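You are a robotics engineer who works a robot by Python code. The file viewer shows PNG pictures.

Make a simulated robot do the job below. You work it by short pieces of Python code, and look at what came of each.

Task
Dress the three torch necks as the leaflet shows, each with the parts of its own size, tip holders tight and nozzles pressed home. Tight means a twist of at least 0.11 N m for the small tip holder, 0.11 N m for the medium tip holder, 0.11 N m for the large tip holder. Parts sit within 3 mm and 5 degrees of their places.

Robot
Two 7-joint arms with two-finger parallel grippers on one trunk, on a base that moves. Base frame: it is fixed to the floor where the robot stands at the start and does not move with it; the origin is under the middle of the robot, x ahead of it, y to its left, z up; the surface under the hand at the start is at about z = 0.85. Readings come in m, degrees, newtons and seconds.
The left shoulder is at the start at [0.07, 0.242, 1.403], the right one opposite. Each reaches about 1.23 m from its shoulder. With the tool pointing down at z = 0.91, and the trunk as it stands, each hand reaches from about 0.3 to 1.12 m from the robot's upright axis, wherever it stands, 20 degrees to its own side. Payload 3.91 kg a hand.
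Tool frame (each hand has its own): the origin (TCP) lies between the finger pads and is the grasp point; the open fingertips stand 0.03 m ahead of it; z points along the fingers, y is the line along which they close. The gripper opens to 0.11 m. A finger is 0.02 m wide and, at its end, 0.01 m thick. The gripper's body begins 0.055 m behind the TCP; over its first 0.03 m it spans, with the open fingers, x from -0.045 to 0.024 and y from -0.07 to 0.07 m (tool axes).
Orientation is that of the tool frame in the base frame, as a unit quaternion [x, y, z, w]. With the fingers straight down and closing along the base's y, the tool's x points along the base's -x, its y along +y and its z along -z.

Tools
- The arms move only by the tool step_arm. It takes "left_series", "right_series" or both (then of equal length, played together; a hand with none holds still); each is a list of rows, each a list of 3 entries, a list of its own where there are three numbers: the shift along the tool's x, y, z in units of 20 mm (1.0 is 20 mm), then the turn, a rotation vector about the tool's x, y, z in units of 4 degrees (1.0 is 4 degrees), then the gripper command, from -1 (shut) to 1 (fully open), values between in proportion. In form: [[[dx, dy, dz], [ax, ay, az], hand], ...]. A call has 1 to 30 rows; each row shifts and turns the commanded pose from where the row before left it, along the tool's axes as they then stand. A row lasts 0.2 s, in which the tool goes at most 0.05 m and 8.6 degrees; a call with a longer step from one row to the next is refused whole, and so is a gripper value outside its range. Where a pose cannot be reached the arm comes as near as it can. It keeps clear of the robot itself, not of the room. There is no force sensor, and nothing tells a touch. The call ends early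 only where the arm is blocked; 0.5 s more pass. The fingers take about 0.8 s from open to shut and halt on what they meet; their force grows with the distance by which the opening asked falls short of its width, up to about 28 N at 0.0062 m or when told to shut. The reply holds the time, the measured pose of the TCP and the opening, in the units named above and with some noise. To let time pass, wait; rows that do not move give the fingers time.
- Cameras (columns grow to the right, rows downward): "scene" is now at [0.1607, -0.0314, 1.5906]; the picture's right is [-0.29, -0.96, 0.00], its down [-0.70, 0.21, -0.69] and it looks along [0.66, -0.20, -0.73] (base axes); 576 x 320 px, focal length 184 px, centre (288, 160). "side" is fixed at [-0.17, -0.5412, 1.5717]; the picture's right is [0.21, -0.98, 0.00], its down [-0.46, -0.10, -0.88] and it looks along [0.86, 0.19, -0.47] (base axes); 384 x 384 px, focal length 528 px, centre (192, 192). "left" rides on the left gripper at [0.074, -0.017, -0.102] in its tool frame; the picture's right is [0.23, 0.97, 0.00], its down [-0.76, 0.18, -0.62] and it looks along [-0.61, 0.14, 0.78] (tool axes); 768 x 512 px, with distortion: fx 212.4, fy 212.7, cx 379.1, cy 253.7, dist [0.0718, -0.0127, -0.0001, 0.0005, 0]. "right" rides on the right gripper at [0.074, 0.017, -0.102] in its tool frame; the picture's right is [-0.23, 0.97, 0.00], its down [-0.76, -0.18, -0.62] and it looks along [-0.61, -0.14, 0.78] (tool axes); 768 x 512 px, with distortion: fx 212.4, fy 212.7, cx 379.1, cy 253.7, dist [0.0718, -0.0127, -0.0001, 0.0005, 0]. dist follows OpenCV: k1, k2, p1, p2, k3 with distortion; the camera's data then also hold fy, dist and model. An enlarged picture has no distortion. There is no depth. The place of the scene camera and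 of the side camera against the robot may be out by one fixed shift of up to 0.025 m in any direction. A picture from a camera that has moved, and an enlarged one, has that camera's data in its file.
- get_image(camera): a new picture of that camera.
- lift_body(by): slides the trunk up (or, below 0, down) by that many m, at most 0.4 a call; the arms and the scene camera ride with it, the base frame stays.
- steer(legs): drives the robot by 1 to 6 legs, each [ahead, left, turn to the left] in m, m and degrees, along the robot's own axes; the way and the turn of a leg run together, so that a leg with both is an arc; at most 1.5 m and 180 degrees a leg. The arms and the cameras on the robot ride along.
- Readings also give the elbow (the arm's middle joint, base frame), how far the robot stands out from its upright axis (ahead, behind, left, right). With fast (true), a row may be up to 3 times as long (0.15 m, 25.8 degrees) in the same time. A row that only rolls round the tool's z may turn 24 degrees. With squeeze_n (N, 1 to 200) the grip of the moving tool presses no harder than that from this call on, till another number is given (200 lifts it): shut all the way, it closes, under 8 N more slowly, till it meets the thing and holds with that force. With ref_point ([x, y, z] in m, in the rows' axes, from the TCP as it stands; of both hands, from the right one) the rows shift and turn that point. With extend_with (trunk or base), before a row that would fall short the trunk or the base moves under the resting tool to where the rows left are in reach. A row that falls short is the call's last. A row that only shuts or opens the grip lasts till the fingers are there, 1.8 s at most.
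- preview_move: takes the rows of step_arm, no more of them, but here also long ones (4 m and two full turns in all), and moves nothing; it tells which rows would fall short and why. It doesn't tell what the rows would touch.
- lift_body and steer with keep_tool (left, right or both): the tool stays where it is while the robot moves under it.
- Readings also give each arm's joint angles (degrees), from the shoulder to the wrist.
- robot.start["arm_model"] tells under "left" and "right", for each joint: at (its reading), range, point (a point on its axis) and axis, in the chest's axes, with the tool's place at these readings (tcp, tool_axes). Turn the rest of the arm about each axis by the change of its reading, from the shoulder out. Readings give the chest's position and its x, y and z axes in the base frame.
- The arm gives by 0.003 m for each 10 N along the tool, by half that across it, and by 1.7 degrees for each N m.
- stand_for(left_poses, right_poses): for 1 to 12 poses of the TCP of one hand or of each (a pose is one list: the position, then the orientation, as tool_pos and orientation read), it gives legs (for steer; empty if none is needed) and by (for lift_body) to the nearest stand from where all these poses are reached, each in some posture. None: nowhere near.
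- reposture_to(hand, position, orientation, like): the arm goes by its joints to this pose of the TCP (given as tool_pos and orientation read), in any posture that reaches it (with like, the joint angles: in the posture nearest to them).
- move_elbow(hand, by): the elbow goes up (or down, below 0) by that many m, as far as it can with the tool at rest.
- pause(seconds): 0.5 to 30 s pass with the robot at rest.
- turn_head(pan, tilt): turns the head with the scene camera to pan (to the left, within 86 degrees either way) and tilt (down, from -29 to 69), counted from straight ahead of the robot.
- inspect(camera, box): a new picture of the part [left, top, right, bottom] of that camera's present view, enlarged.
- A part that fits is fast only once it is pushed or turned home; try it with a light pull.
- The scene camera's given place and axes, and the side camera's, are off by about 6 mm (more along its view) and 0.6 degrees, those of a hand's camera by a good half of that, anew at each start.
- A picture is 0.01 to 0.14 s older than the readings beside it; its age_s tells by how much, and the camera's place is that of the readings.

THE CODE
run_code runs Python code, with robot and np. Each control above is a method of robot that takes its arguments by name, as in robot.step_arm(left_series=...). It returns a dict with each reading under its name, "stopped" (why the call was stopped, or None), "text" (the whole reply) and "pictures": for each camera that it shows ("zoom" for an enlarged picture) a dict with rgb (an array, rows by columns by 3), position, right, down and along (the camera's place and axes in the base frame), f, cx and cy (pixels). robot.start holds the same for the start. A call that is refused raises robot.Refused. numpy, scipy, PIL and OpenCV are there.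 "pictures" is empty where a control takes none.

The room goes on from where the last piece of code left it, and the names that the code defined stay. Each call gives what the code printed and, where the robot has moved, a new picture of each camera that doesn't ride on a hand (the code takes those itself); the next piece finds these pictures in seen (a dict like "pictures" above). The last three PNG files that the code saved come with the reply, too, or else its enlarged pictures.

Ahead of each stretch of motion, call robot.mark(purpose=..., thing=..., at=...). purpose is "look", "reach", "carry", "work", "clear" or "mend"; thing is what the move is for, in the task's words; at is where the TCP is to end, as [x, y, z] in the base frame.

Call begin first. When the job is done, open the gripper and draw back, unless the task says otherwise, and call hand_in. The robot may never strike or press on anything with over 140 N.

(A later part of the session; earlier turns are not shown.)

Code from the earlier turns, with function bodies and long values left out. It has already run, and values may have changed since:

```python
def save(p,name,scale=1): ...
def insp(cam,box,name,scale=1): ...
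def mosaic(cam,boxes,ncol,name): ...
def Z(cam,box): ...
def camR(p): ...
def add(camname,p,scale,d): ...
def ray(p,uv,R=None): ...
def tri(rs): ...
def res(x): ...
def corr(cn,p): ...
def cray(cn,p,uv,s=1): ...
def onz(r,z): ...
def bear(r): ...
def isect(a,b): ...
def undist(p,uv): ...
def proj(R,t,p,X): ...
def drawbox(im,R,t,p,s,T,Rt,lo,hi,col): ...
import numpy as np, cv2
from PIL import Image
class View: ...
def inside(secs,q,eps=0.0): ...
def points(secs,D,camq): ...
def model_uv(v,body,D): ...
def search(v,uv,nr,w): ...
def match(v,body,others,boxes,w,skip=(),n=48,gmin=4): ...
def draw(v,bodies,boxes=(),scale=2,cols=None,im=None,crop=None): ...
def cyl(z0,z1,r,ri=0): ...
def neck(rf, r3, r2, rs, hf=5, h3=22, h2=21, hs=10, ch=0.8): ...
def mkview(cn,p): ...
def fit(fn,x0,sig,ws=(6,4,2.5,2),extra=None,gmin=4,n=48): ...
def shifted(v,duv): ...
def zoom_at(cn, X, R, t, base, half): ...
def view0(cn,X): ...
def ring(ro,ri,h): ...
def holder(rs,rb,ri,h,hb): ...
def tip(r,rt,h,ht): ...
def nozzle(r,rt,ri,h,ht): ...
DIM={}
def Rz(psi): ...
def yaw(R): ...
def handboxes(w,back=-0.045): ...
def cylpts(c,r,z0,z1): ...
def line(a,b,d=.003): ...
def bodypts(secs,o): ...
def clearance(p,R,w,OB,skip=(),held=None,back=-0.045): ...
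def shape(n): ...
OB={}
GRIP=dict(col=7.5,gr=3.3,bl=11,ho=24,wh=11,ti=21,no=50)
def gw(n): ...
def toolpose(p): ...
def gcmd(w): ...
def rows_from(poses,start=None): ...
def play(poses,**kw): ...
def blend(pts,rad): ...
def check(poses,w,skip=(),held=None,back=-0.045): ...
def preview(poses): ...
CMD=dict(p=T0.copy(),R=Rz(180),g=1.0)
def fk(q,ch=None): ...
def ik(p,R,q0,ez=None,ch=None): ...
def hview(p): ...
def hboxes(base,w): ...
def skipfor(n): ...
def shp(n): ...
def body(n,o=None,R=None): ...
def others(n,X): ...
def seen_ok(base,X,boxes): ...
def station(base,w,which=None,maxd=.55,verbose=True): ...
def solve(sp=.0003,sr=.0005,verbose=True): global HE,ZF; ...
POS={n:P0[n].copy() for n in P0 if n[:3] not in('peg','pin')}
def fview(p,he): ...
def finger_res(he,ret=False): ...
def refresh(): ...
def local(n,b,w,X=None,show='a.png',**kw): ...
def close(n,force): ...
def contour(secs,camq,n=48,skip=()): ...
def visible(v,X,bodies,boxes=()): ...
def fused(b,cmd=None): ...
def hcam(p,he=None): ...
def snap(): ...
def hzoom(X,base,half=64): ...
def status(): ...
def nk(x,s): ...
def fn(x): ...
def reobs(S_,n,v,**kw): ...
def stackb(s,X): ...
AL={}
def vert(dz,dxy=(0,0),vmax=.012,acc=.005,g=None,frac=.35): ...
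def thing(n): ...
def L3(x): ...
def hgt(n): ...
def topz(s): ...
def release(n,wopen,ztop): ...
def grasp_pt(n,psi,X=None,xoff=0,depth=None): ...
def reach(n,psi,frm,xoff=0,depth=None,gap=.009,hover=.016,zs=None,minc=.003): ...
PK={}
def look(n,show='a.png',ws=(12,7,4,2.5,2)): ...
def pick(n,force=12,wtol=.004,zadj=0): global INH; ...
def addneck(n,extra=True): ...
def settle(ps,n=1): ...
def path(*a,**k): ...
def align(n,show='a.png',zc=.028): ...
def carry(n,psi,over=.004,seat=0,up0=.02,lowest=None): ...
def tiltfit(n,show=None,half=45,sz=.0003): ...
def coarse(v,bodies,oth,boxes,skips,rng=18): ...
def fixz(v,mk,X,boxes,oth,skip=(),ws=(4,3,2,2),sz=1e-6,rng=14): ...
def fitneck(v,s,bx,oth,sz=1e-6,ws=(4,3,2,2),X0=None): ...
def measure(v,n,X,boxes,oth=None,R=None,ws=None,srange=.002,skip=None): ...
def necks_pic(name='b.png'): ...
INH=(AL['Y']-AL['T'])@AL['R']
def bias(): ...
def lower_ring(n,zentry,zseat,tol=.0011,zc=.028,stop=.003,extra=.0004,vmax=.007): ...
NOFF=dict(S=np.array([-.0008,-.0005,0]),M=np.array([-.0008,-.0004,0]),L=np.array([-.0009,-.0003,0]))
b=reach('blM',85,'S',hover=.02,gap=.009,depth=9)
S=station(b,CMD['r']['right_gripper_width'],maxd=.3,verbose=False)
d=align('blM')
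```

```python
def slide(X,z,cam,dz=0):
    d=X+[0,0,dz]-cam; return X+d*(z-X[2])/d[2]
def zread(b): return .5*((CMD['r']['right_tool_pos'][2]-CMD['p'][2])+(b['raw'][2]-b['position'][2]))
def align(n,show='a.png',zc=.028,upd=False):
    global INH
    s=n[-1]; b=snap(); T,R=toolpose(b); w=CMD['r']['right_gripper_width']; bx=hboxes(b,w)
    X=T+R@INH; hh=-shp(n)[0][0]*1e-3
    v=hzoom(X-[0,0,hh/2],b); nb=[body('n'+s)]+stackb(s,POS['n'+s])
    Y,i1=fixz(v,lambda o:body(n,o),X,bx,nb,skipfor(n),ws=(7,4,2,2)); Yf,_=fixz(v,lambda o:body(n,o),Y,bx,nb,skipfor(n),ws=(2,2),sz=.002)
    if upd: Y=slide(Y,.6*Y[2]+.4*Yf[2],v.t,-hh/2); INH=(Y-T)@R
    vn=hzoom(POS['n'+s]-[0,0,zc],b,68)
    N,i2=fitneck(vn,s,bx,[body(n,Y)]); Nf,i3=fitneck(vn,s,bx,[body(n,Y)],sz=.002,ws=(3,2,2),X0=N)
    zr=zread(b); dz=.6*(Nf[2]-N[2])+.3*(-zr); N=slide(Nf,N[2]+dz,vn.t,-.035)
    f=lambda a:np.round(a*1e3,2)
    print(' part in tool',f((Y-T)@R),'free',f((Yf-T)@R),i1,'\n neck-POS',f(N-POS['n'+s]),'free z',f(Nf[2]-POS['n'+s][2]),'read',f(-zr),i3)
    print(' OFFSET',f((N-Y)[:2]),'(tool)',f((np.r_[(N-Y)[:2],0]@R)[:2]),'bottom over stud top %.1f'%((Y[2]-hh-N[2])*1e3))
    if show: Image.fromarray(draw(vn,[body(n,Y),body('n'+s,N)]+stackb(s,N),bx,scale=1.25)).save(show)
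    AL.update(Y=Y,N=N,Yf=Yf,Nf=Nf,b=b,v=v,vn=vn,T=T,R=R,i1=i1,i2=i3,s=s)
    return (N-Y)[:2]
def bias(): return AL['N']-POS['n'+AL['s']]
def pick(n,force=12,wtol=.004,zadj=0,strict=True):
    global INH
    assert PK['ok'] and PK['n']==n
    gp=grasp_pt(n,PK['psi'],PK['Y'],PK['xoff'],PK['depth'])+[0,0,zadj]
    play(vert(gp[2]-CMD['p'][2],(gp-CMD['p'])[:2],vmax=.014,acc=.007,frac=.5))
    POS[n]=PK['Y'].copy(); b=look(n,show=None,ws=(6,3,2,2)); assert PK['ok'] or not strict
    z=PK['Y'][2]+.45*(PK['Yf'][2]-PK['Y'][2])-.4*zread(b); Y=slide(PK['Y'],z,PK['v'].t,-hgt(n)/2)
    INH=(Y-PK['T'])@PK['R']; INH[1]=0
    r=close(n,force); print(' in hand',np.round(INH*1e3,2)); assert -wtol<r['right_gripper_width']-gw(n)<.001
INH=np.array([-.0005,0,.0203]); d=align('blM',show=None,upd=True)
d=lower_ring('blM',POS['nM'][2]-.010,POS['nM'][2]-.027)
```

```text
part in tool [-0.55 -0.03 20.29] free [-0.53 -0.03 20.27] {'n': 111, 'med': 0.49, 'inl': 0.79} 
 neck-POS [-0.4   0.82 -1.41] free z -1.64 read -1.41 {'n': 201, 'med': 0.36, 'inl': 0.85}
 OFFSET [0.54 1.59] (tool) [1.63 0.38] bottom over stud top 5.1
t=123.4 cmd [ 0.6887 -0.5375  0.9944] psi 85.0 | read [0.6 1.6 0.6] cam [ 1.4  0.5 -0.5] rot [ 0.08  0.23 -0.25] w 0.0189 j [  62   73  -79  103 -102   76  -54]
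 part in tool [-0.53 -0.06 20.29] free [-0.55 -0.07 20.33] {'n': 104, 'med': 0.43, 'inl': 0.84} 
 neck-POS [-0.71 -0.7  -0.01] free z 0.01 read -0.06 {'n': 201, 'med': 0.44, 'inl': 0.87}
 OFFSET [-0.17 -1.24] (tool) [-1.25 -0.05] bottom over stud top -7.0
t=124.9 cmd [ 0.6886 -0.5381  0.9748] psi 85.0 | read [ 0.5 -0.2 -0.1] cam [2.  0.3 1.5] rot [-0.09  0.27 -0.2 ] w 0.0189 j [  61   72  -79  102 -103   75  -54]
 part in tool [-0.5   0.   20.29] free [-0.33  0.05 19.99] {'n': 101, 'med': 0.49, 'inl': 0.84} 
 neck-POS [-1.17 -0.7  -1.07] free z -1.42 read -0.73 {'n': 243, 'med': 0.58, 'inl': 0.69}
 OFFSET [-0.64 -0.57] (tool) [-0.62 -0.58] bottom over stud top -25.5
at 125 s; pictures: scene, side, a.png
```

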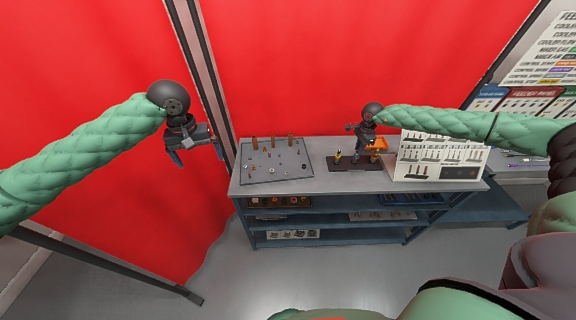

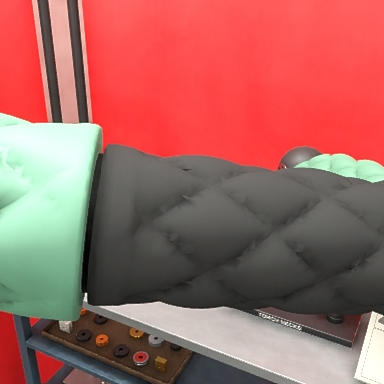

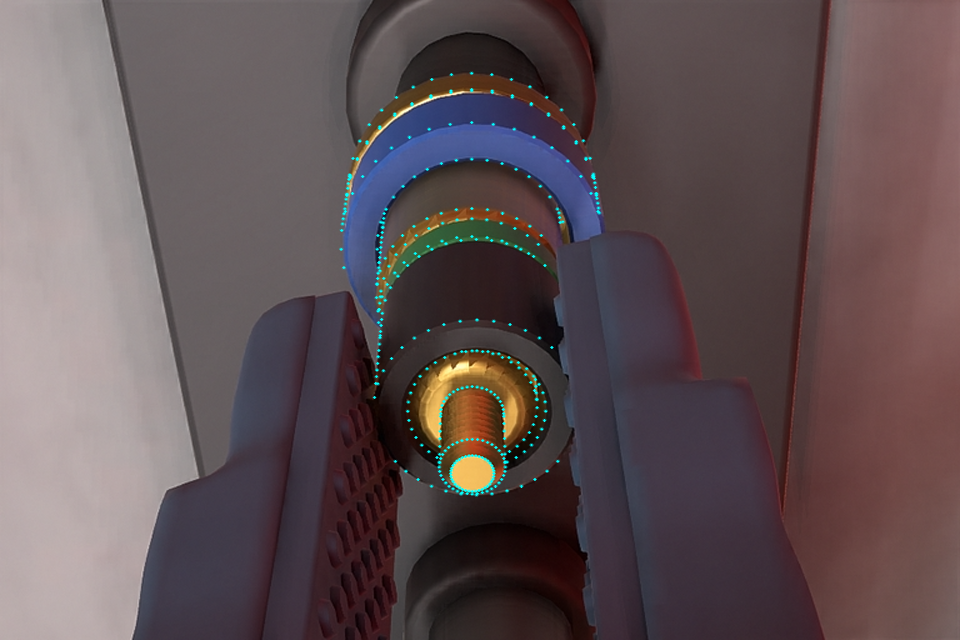

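```python
release('blM',gw('blM')+.012,POS['nM'][2]-.027+.0005+.0161)
b=reach('blL',75,'M',hover=.016,gap=.009)
necks_pic('b.png')
pick('blL',force=12)
carry('blL',75,over=.003,seat=POS['nL'][2]-.027,up0=.025); d=align('blL',upd=True); x=tiltfit('blL',None,48)
```

```text
reach blL rows 13 zs 1.014 clear (np.float64(0.0166), 'blL', 0, 9) (np.float64(0.0056), 'blM', 0, 0) at grasp (np.float64(0.011), 'pinS', 0) every row is in reach
t=129.1 cmd [ 0.7418 -0.2781  0.9161] psi 75.0 | read [0.7 0.1 0.9] cam [ 1.3 -0.4 -0.7] rot [ 0.07  0.27 -0.13] w 0.0328 j [  60   50  -82  100 -112   79  -24]
  blL seen-POS [-0.96 -0.59  0.  ] free [-0.88 -0.44  0.35] in tool [-0.81 -0.55 46.  ] {'n': 156, 'med': 0.3, 'inl': 0.95}
t=130.2 cmd [ 0.7408 -0.2787  0.8891] psi 75.0 | read [ 0.1  1.2 -2.2] cam [ 0.5 -0.7 -0.5] rot [-0.05  0.21  0.02] w 0.0328 j [  59   49  -82   98 -113   77  -25]
  blL seen-POS [ 0.45 -0.24  0.  ] free [0.73 0.25 1.1 ] in tool [-0.08  0.56 19.  ] {'n': 149, 'med': 0.77, 'inl': 0.58}
Traceback (most recent call last):
  File "code59", line 5, in <module>
    pick('blL',force=12)
    ~~~~^^^^^^^^^^^^^^^^
  File "code58", line 27, in pick
    POS[n]=PK['Y'].copy(); b=look(n,show=None,ws=(6,3,2,2)); assert PK['ok'] or not strict
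                                                                    ^^^^^^^^^^^^^^^^^^^^^^
AssertionError
at 130 s; pictures: scene, side, a.png, b.png
```

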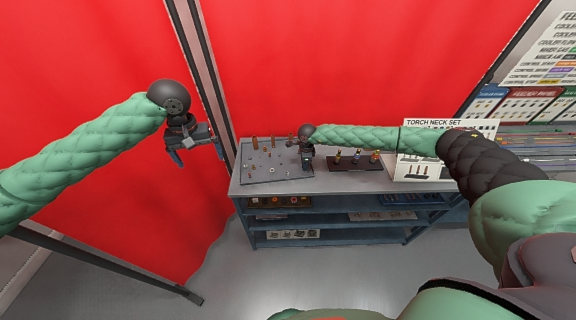

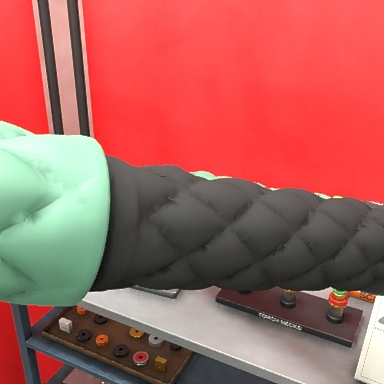

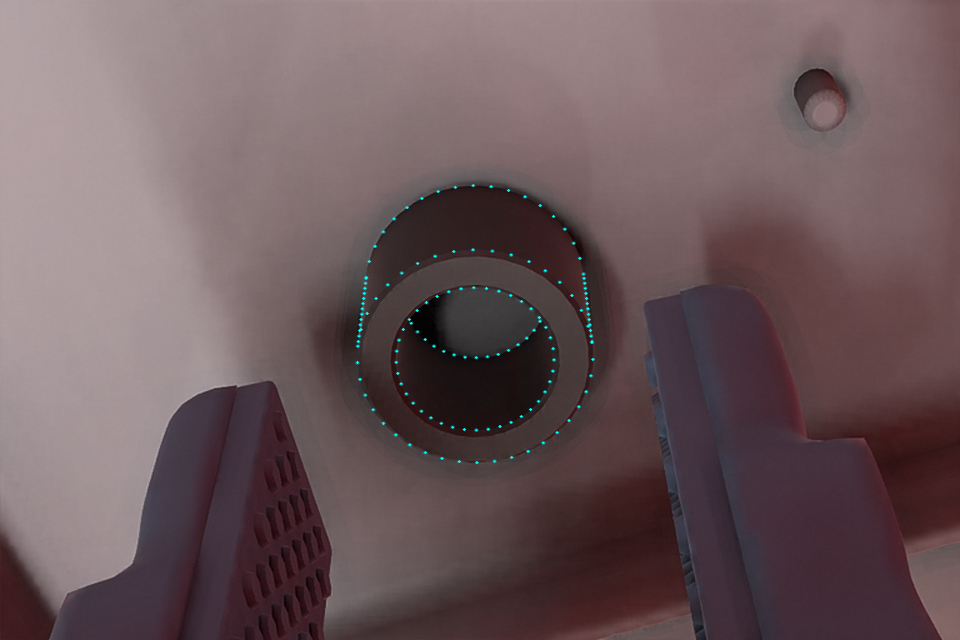

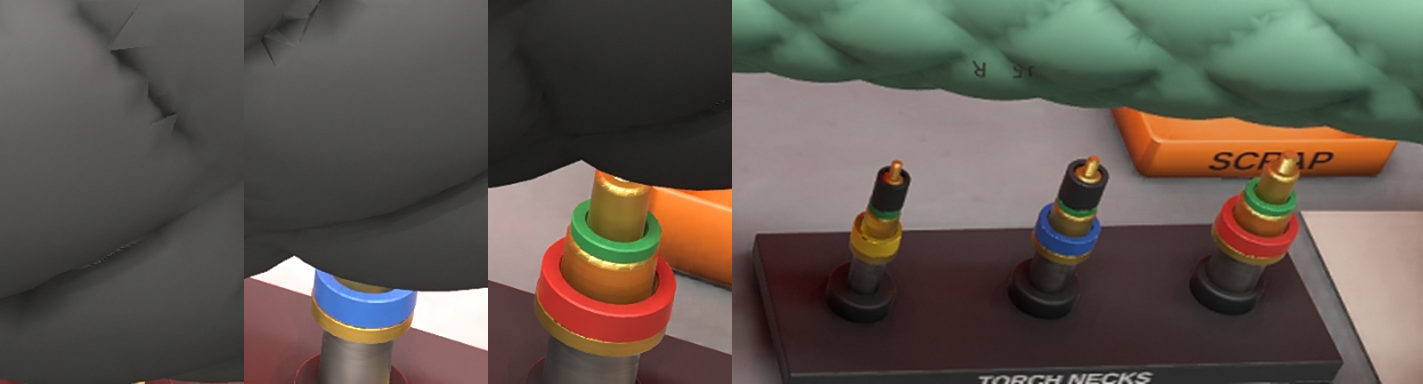

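```python
def look(n,show='a.png',ws=(12,7,4,2.5,2)):
    b=status(); w=CMD['r']['right_gripper_width']; bx=hboxes(b,w); X=POS[n]; T,R=toolpose(b)
    v=hzoom(X-[0,0,hgt(n)/2],b,64 if n[:2]!='no' else 90); oth=others(n,X)
    Y,_=fixz(v,lambda o:body(n,o),X,bx,oth,skipfor(n),ws=ws); Yf,info=fixz(v,lambda o:body(n,o),Y,bx,oth,skipfor(n),ws=(3,2),sz=.002)
    Y=slide(Yf,Y[2]+.45*(Yf[2]-Y[2])-.4*zread(b),v.t,-hgt(n)/2)
    print(' ',n,'seen-POS',np.round((Y-X)*1e3,2),'free z',np.round((Yf-X)[2]*1e3,2),'in tool',np.round((Y-T)@R*1e3,2),info)
    if show: Image.fromarray(draw(v,[body(n,Yf)],bx,scale=1.25)).save(show)
    PK.update(Y=Y,Yf=Yf,info=info,b=b,v=v,T=T,R=R,ok=info['inl']>.55 and info['n']>35 and np.linalg.norm(Y-X)<.0035); return b
def pick(n,force=12,wtol=.004,zadj=0,strict=True,descend=True):
    global INH
    if descend:
        assert PK['ok'] and PK['n']==n
        Y=PK['Y']-.25*(PK['Y']-POS[n]); gp=grasp_pt(n,PK['psi'],Y,PK['xoff'],PK['depth'])+[0,0,zadj]
        play(vert(gp[2]-CMD['p'][2],(gp-CMD['p'])[:2],vmax=.014,acc=.007,frac=.5)); POS[n]=np.r_[Y[:2],POS[n][2]]
    b=look(n,show=None,ws=(6,3,2,2)); assert PK['ok'] or not strict
    INH=(PK['Y']-PK['T'])@PK['R']; INH[1]=0
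    r=close(n,force); print(' in hand',np.round(INH*1e3,2)); assert -wtol<r['right_gripper_width']-gw(n)<.001
pick('blL',force=12,descend=False)
carry('blL',75,over=.003,seat=POS['nL'][2]-.027,up0=.025); d=align('blL',upd=True); x=tiltfit('blL',None,48); print(CMD['r']['right_elbow'])
```

```text
t=130.2 cmd [ 0.7408 -0.2787  0.8891] psi 75.0 | read [ 0.1  1.2 -2.2] cam [ 0.5 -0.7 -0.5] rot [-0.05  0.21  0.02] w 0.0328 j [  59   49  -82   98 -113   77  -25]
  blL seen-POS [0.71 0.22 1.03] free z 1.1 in tool [ 0.43  0.69 17.96] {'n': 148, 'med': 0.33, 'inl': 0.91}
closed: w 0.0225 expected 0.024 t 131.4
 in hand [ 0.43  0.   17.96]
carry blL rows 15 zs 1.016 (np.float64(0.0163), 'nS', 7, 5) (np.float64(0.003), 'nL', 7, 11) every row is in reach
t=135.5 cmd [ 0.6636 -0.6309  1.002 ] psi 75.0 | read [ 0.8 -0.9 -0.7] cam [ 1.  -0.5 -2.1] rot [ 0.11  0.02 -0.09] w 0.0225 j [ 59  79 -76  99 -99  74 -54]
 part in tool [ 0.   -0.06 17.91] free [ 0.05 -0.04 17.82] {'n': 112, 'med': 0.29, 'inl': 0.98} 
 neck-POS [-0.46  0.49  1.04] free z 1.02 read 1.41 {'n': 166, 'med': 0.48, 'inl': 0.82}
 OFFSET [0.49 0.92] (tool) [1.01 0.23] bottom over stud top 2.0
 tilt about tool x,y [ 0.3 -0.2] top shift [ 0.05  0.04 -0.03] bottom shift [-0.02 -0.04 -0.03] {'n': 110, 'med': 0.29, 'inl': 0.96}
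[0.1932, -0.7664, 1.3404]
at 135 s; pictures: scene, side, a.png
```

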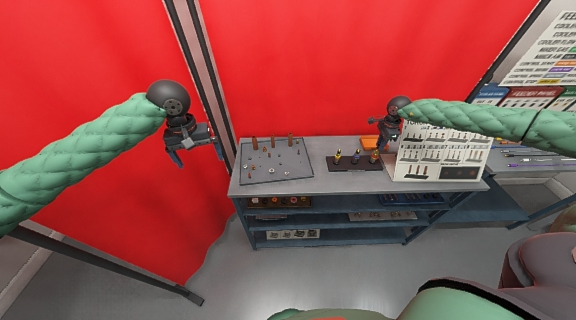

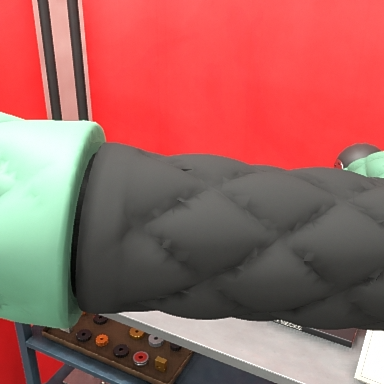

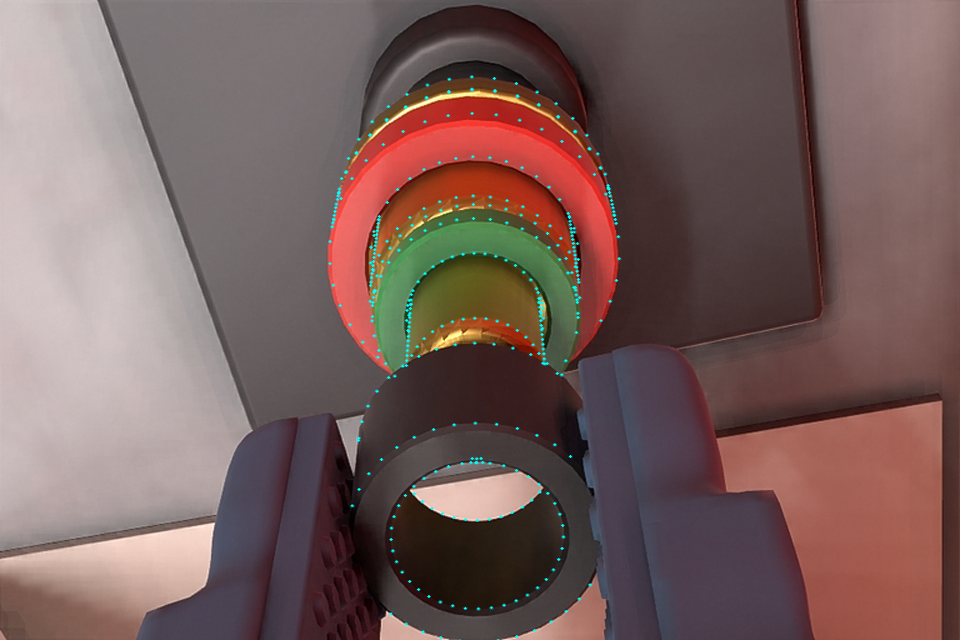

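```python
d=lower_ring('blL',POS['nL'][2]-.010,POS['nL'][2]-.027); print(NOFF)
```

```text
t=136.4 cmd [ 0.664  -0.6302  0.9919] psi 75.0 | read [ 1.8  0.7 -1.2] cam [ 1.8 -0.2 -0.1] rot [-0.02  0.13 -0.05] w 0.0225 j [ 58  78 -77  99 -99  73 -54]
 part in tool [-0.   -0.08 17.91] free [ 0.06 -0.06 17.81] {'n': 109, 'med': 0.34, 'inl': 0.92} 
 neck-POS [-1.01 -0.63  0.44] free z 0.39 read 0.69 {'n': 210, 'med': 0.65, 'inl': 0.65}
 OFFSET [-0.42 -0.94] (tool) [-1.02 -0.16] bottom over stud top -7.4
t=137.6 cmd [ 0.6638 -0.6307  0.9723] psi 75.0 | read [ 1.4 -2.2  0.7] cam [-0.1  0.5  0.2] rot [-0.01  0.19 -0.  ] w 0.0226 j [  57   78  -77   98 -100   72  -54]
 part in tool [-0.04 -0.09 17.91] free [-0.03 -0.09 17.9 ] {'n': 89, 'med': 0.32, 'inl': 0.94} 
 neck-POS [-0.56 -0.62 -0.38] free z -0.42 read -0.42 {'n': 241, 'med': 0.63, 'inl': 0.7}
 OFFSET [ 0.27 -0.41] (tool) [-0.32  0.36] bottom over stud top -26.2
{'S': array([-0.0007, -0.0003,  0.    ]), 'M': array([-0.0006, -0.    ,  0.    ]), 'L': array([-0.0007, -0.0001,  0.    ])}
at 138 s; pictures: scene, side, a.png
```

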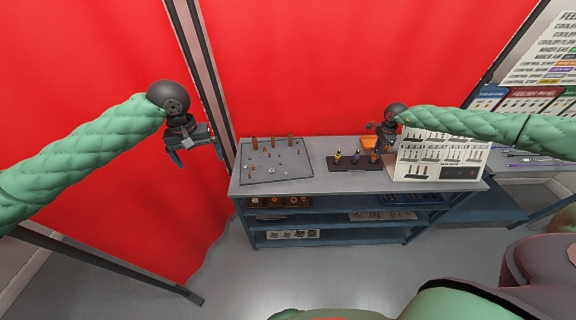

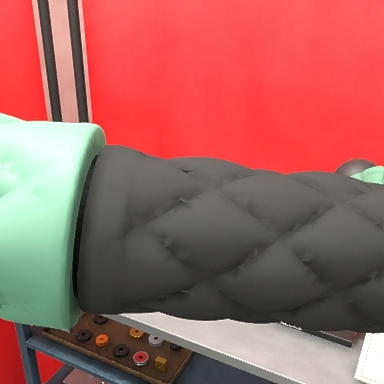

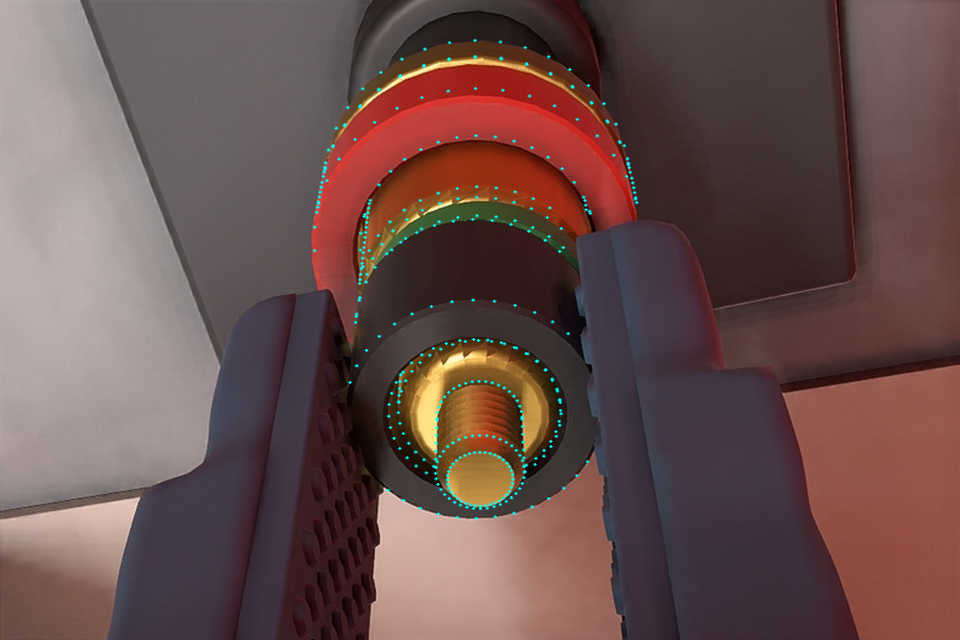

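```python
release('blL',gw('blL')+.008,POS['nL'][2]-.027+.0005+.0161)
GRIP['ho']=15.5
def gw(n): return 2*DIM[n][0]*1e-3
print(POS['hoS'],[(a,clearance(grasp_pt('hoS',a),Rz(a),gw('hoS')+.009,OB,skip=('hoS',))[:2]) for a in range(120,190,10)])
b=reach('hoS',155,'L',hover=.014,gap=.010)
S=station(b,CMD['r']['right_gripper_width'],maxd=.3,verbose=False); print(list(S['obs']))
necks_pic('b.png')
v=hzoom(POS['hoS']-[0,0,.012],b,30); save(v.p,'c.png',1.25)
```

```text
[ 0.9318 -0.3072  0.879 ] [(120, (np.float64(0.0078), 'noM')), (130, (np.float64(0.0055), 'noM')), (140, (np.float64(0.005), 'noM')), (150, (np.float64(0.005), 'noM')), (160, (np.float64(0.005), 'noM')), (170, (np.float64(0.005), 'noM')), (180, (np.float64(0.005), 'noM'))]
reach hoS rows 17 zs 1.034 clear (np.float64(0.0019), 'noM', 1, 13) (np.float64(0.0034), 'blL', 0, 0) at grasp (np.float64(0.005), 'noM', 4) every row is in reach
t=142.4 cmd [ 0.9318 -0.3072  0.923 ] psi 155.0 | read [ 1.1 -0.6 -0.3] cam [ 2.7 -0.5 -0.3] rot [ 0.17 -0.14 -0.28] w 0.0206 j [  68   37  -82   69 -105   77 -122]
  hoS seen-POS [-1.77  0.26  0.61] free z 1.14 in tool [ 1.75 -0.68 43.38] {'n': 138, 'med': 0.46, 'inl': 0.9}
['hoS', 'tiS']
at 142 s; pictures: scene, side, a.png, b.png, c.png
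```

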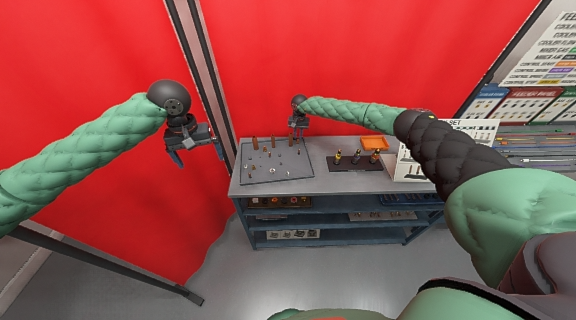

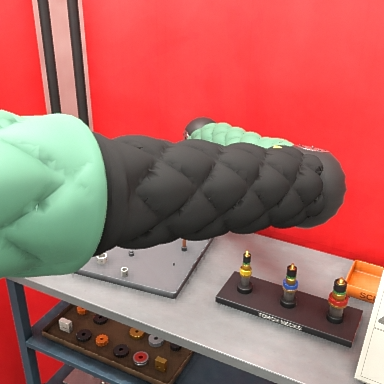

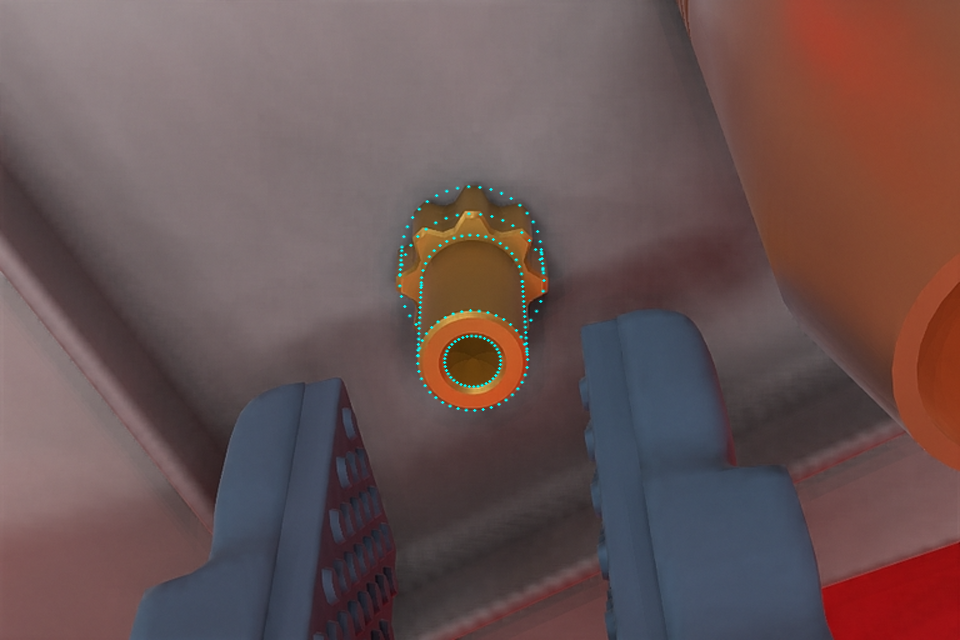

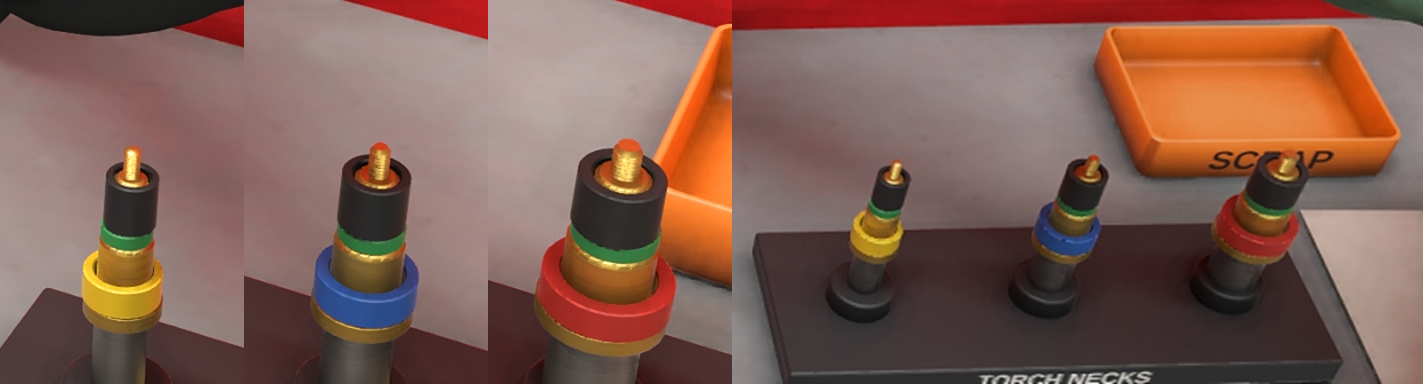

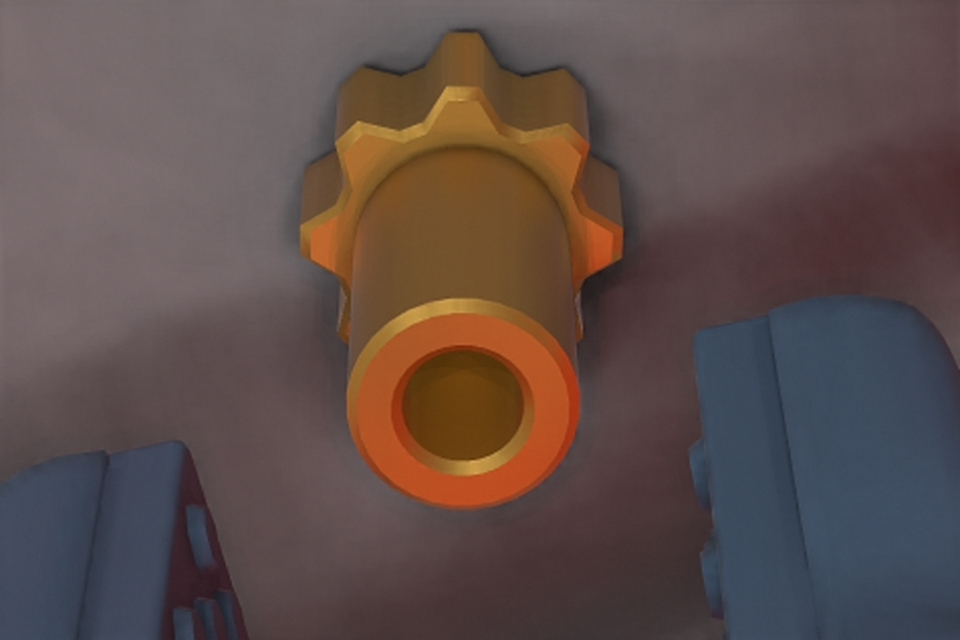

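```python
bx=hboxes(b,.0206); v=hzoom(POS['noM']-[0,0,.03],b,95); Y,info=measure(v,'noM',POS['noM']-[0,0,.001],bx); print('noM',np.round((Y-POS['noM'])*1e3,1),info)
pick('hoS',force=15)
carry('hoS',198,over=.003,seat=POS['nS'][2]-.009,up0=.03); d=align('hoS',upd=True); x=tiltfit('hoS','b.png',40); print(CMD['r']['text'].split('right joints allow')[1].split('\n')[0])
```

```text
noM [-1.8 -0.  -1.6] {'n': 259, 'med': 0.69, 'inl': 0.61, 'dr': 1.0}
t=143.5 cmd [ 0.9304 -0.307   0.8939] psi 155.0 | read [-0.   0.2  0.5] cam [ 1.2 -0.1 -1.8] rot [ 0.18 -0.11 -0.4 ] w 0.0206 j [  66   36  -83   67 -105   76 -123]
  hoS seen-POS [-0.15 -0.13  0.93] free z 1.49 in tool [ 0.09 -0.23 14.03] {'n': 135, 'med': 0.45, 'inl': 0.82}
closed: w 0.0103 expected 0.0109 t 145.4
 in hand [ 0.09  0.   14.03]
carry hoS rows 13 zs 1.022 (np.float64(0.0195), 'noM', 0, 0) (np.float64(0.003), 'nS', 7, 8) every row is in reach
t=148.8 cmd [ 0.7131 -0.447   1.0075] psi -162.0 | read [ 1.3  0.7 -0. ] cam [ 1.3  0.8 -0.9] rot [ 0.06 -0.12 -0.29] w 0.0103 j [  67   66  -83  105 -103   78 -159]
 part in tool [ 0.39  0.14 13.86] free [ 0.55  0.19 13.6 ] {'n': 78, 'med': 0.65, 'inl': 0.77} 
 neck-POS [ 0.02 -0.6  -0.03] free z -0.29 read 0.48 {'n': 140, 'med': 0.47, 'inl': 0.81}
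 OFFSET [ 0.97 -0.38] (tool) [-0.81 -0.66] bottom over stud top 3.2
 tilt about tool x,y [1.3 0.7] top shift [-0.   -0.16  0.09] bottom shift [ 0.32 -0.72  0.08] {'n': 74, 'med': 0.49, 'inl': 0.77}
 a turn about the tool's z of: [330.0, -10.0]
at 149 s; pictures: scene, side, a.png, b.png
```

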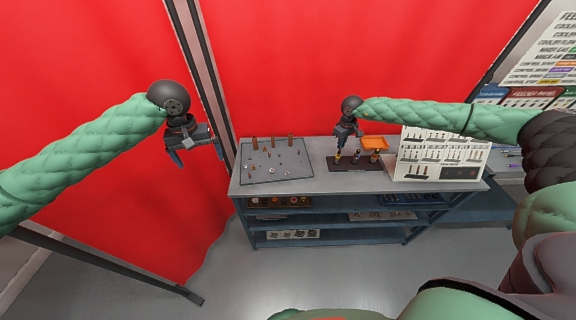

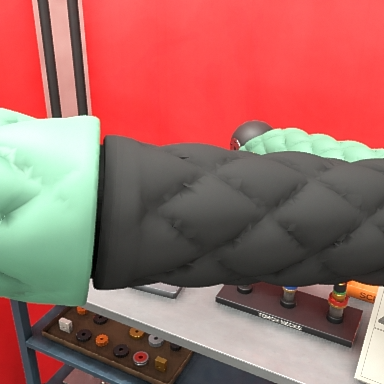

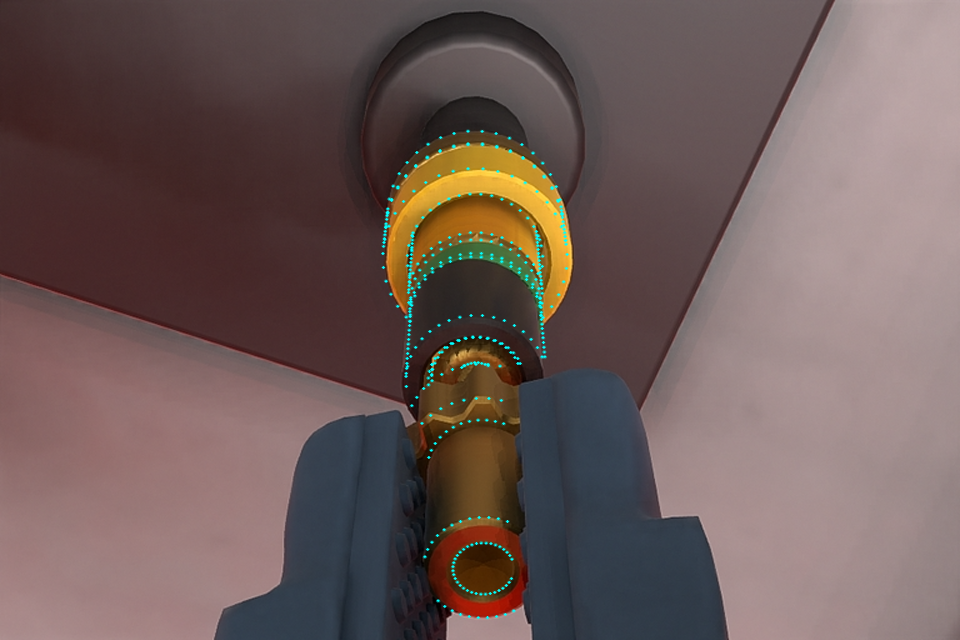

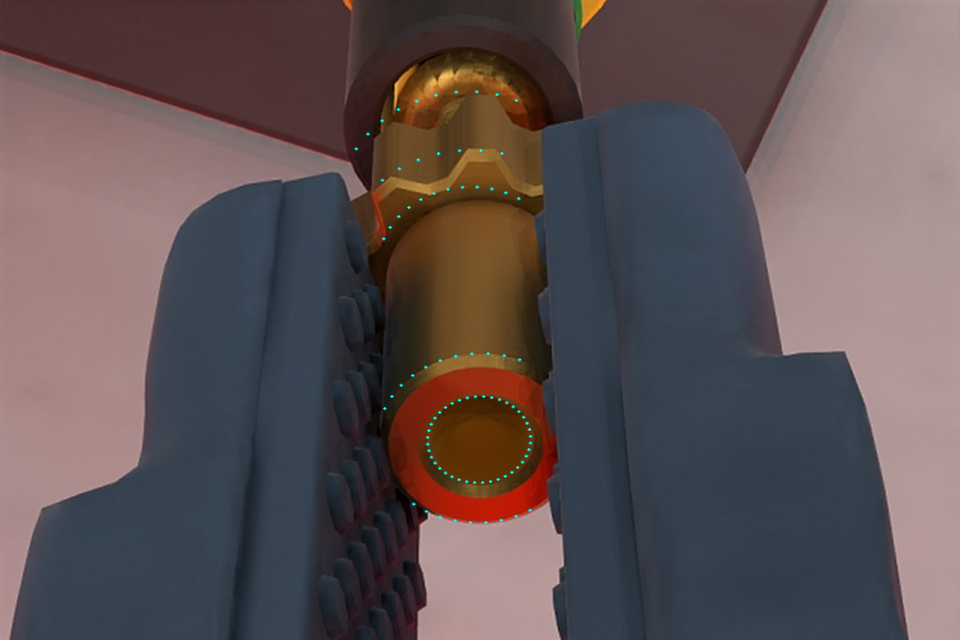

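```python
def skipfor(n): return ((0,0),(0,1),(0,4),(0,5),(1,0)) if n[:2]=='ho' else ((0,0),) if n[:2]=='ti' else ()
d=align('hoS',show=None,upd=True); B=[bias()]
off=lambda s,Bm:(POS['n'+s]+Bm-AL['Y'])[:2]
play(vert(-.0017,off('S',.75*B[0]+.25*NOFF['S']),frac=1.0)); status(); align('hoS',show=None); B.append(bias())
d=off('S',.4*B[0]+.6*B[1]); print('go',d*1e3); assert np.linalg.norm(d)<.0008
zb=AL['Y'][2]-hgt('hoS')
play(vert(POS['nS'][2]-.0025-zb,d,vmax=.002,acc=.002,frac=.3)); status(); align('hoS')
```

```text
part in tool [ 0.41  0.15 13.85] free [ 0.42  0.15 13.84] {'n': 68, 'med': 0.54, 'inl': 0.93} 
 neck-POS [ 0.03 -0.59 -0.06] free z -0.34 read 0.48 {'n': 141, 'med': 0.5, 'inl': 0.79}
 OFFSET [ 1.01 -0.38] (tool) [-0.84 -0.67] bottom over stud top 3.2
t=149.6 cmd [ 0.714  -0.4473  1.0058] psi -162.0 | read [1.8 0.5 0.7] cam [ 1.2 -0.9  0.5] rot [ 0.12 -0.16 -0.23] w 0.0103 j [  67   66  -83  105 -103   78 -159]
 part in tool [ 0.42  0.13 13.85] free [ 0.4   0.13 13.9 ] {'n': 68, 'med': 0.55, 'inl': 0.85} 
 neck-POS [-0.85 -0.51  0.28] free z 0.77 read -0.59 {'n': 153, 'med': 0.39, 'inl': 0.78}
 OFFSET [-0.71  0.01] (tool) [0.67 0.23] bottom over stud top 1.2
go [-0.3593 -0.0232]
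t=150.4 cmd [ 0.7136 -0.4473  1.0018] psi -162.0 | read [0.3 0.  0.1] cam [ 1.  -0.3 -0.5] rot [ 0.19 -0.11 -0.33] w 0.0103 j [  66   66  -83  104 -103   78 -159]
 part in tool [ 0.4   0.14 13.85] free [ 0.38  0.13 13.89] {'n': 68, 'med': 0.56, 'inl': 0.82} 
 neck-POS [-0.06 -0.52 -0.07] free z -0.22 read 0.21 {'n': 119, 'med': 0.36, 'inl': 0.84}
 OFFSET [ 0.43 -0.  ] (tool) [-0.41 -0.13] bottom over stud top -2.4
at 150 s; pictures: scene, side, a.png
```

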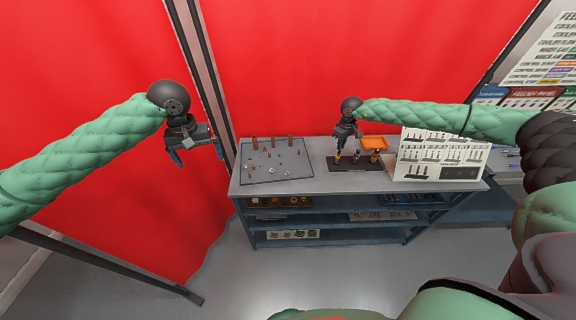

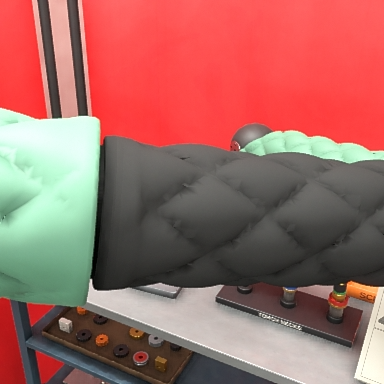

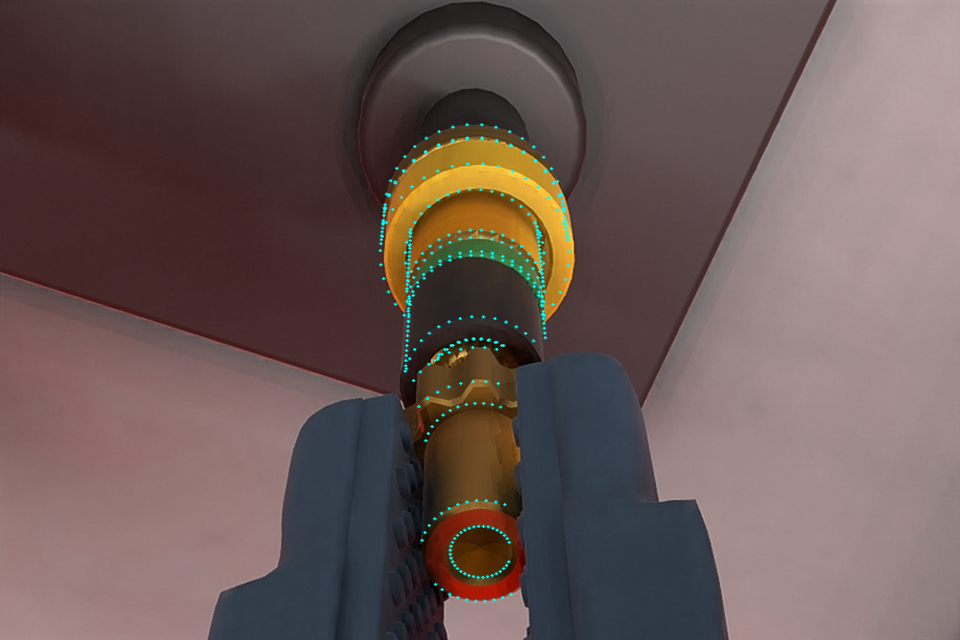

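```python
def depth(n,show='a.png'):
    align(n,show=show); N,Y=AL['Nf'],AL['Y']; cam=AL['vn'].t
    # height of the neck if it is taken to be coaxial with the held part
    d=N-[0,0,.035]-cam; h=d[:2]/np.linalg.norm(d[:2]); k=((Y-N)[:2]@h)/np.linalg.norm(d[:2]); z=N[2]+k*d[2]
    dep=(Y[2]-hgt(n)-z)*1e3; print(' coaxial depth %.1f, commanded %.1f'%(dep,(Y[2]-hgt(n)-POS['n'+n[-1]][2])*1e3)); return dep
play(vert(-.003,(.0002,0),vmax=.002,acc=.002)); status(); depth('hoS')
```

```text
t=151.2 cmd [ 0.7138 -0.4473  0.9988] psi -162.0 | read [0.2 0.  0.7] cam [ 1.2  1.6 -0.5] rot [ 0.05 -0.04 -0.24] w 0.0098 j [  68   66  -85  104 -103   77 -159]
 part in tool [ 1.31  0.09 13.85] free [ 1.37  0.11 13.75] {'n': 64, 'med': 0.54, 'inl': 0.8} 
 neck-POS [-0.27 -0.8  -0.09] free z -0.1 read -0.09 {'n': 107, 'med': 0.42, 'inl': 0.82}
 OFFSET [0.89 0.07] (tool) [-0.87 -0.21] bottom over stud top -5.4
 coaxial depth -7.4, commanded -5.5
at 151 s; pictures: scene, side, a.png
```

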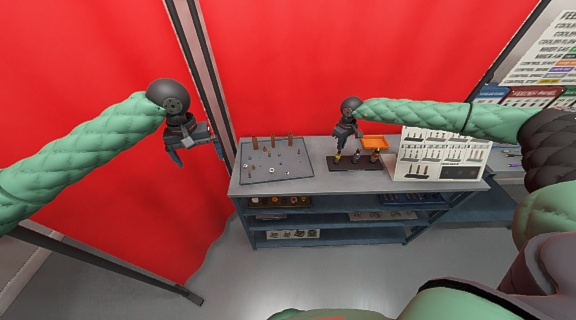

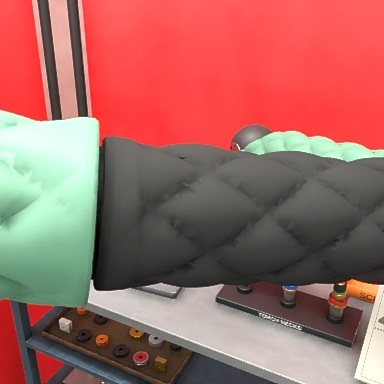

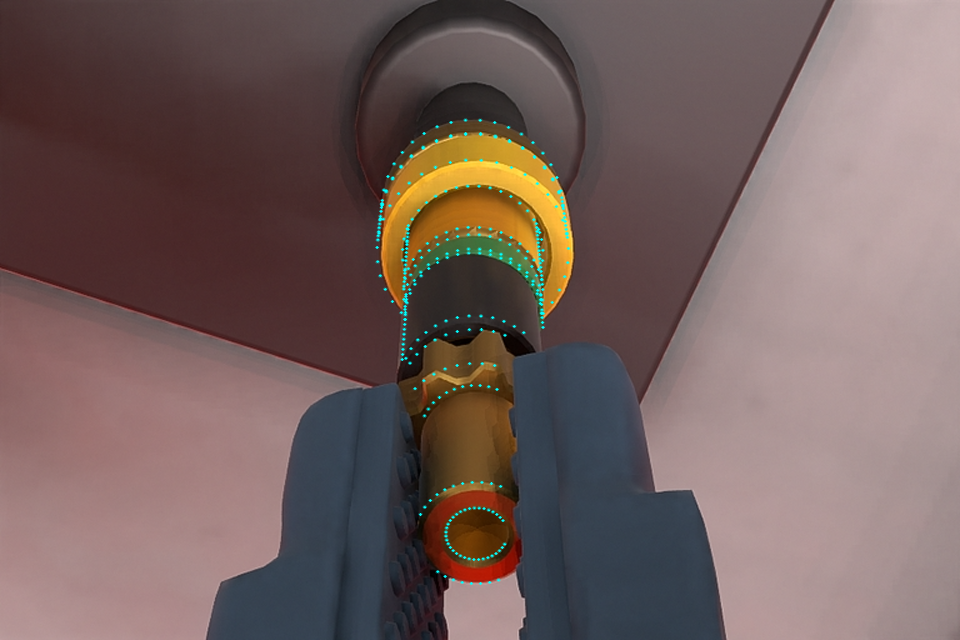

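```python
b=AL['b']; v=hzoom(AL['Y']-[0,0,.018],b,32); save(v.p,'a.png',1.5)
p=Z('scene',[325,125,355,165]); save(p,'b.png',2)
```

```text
at 151 s; pictures: a.png, b.png
```

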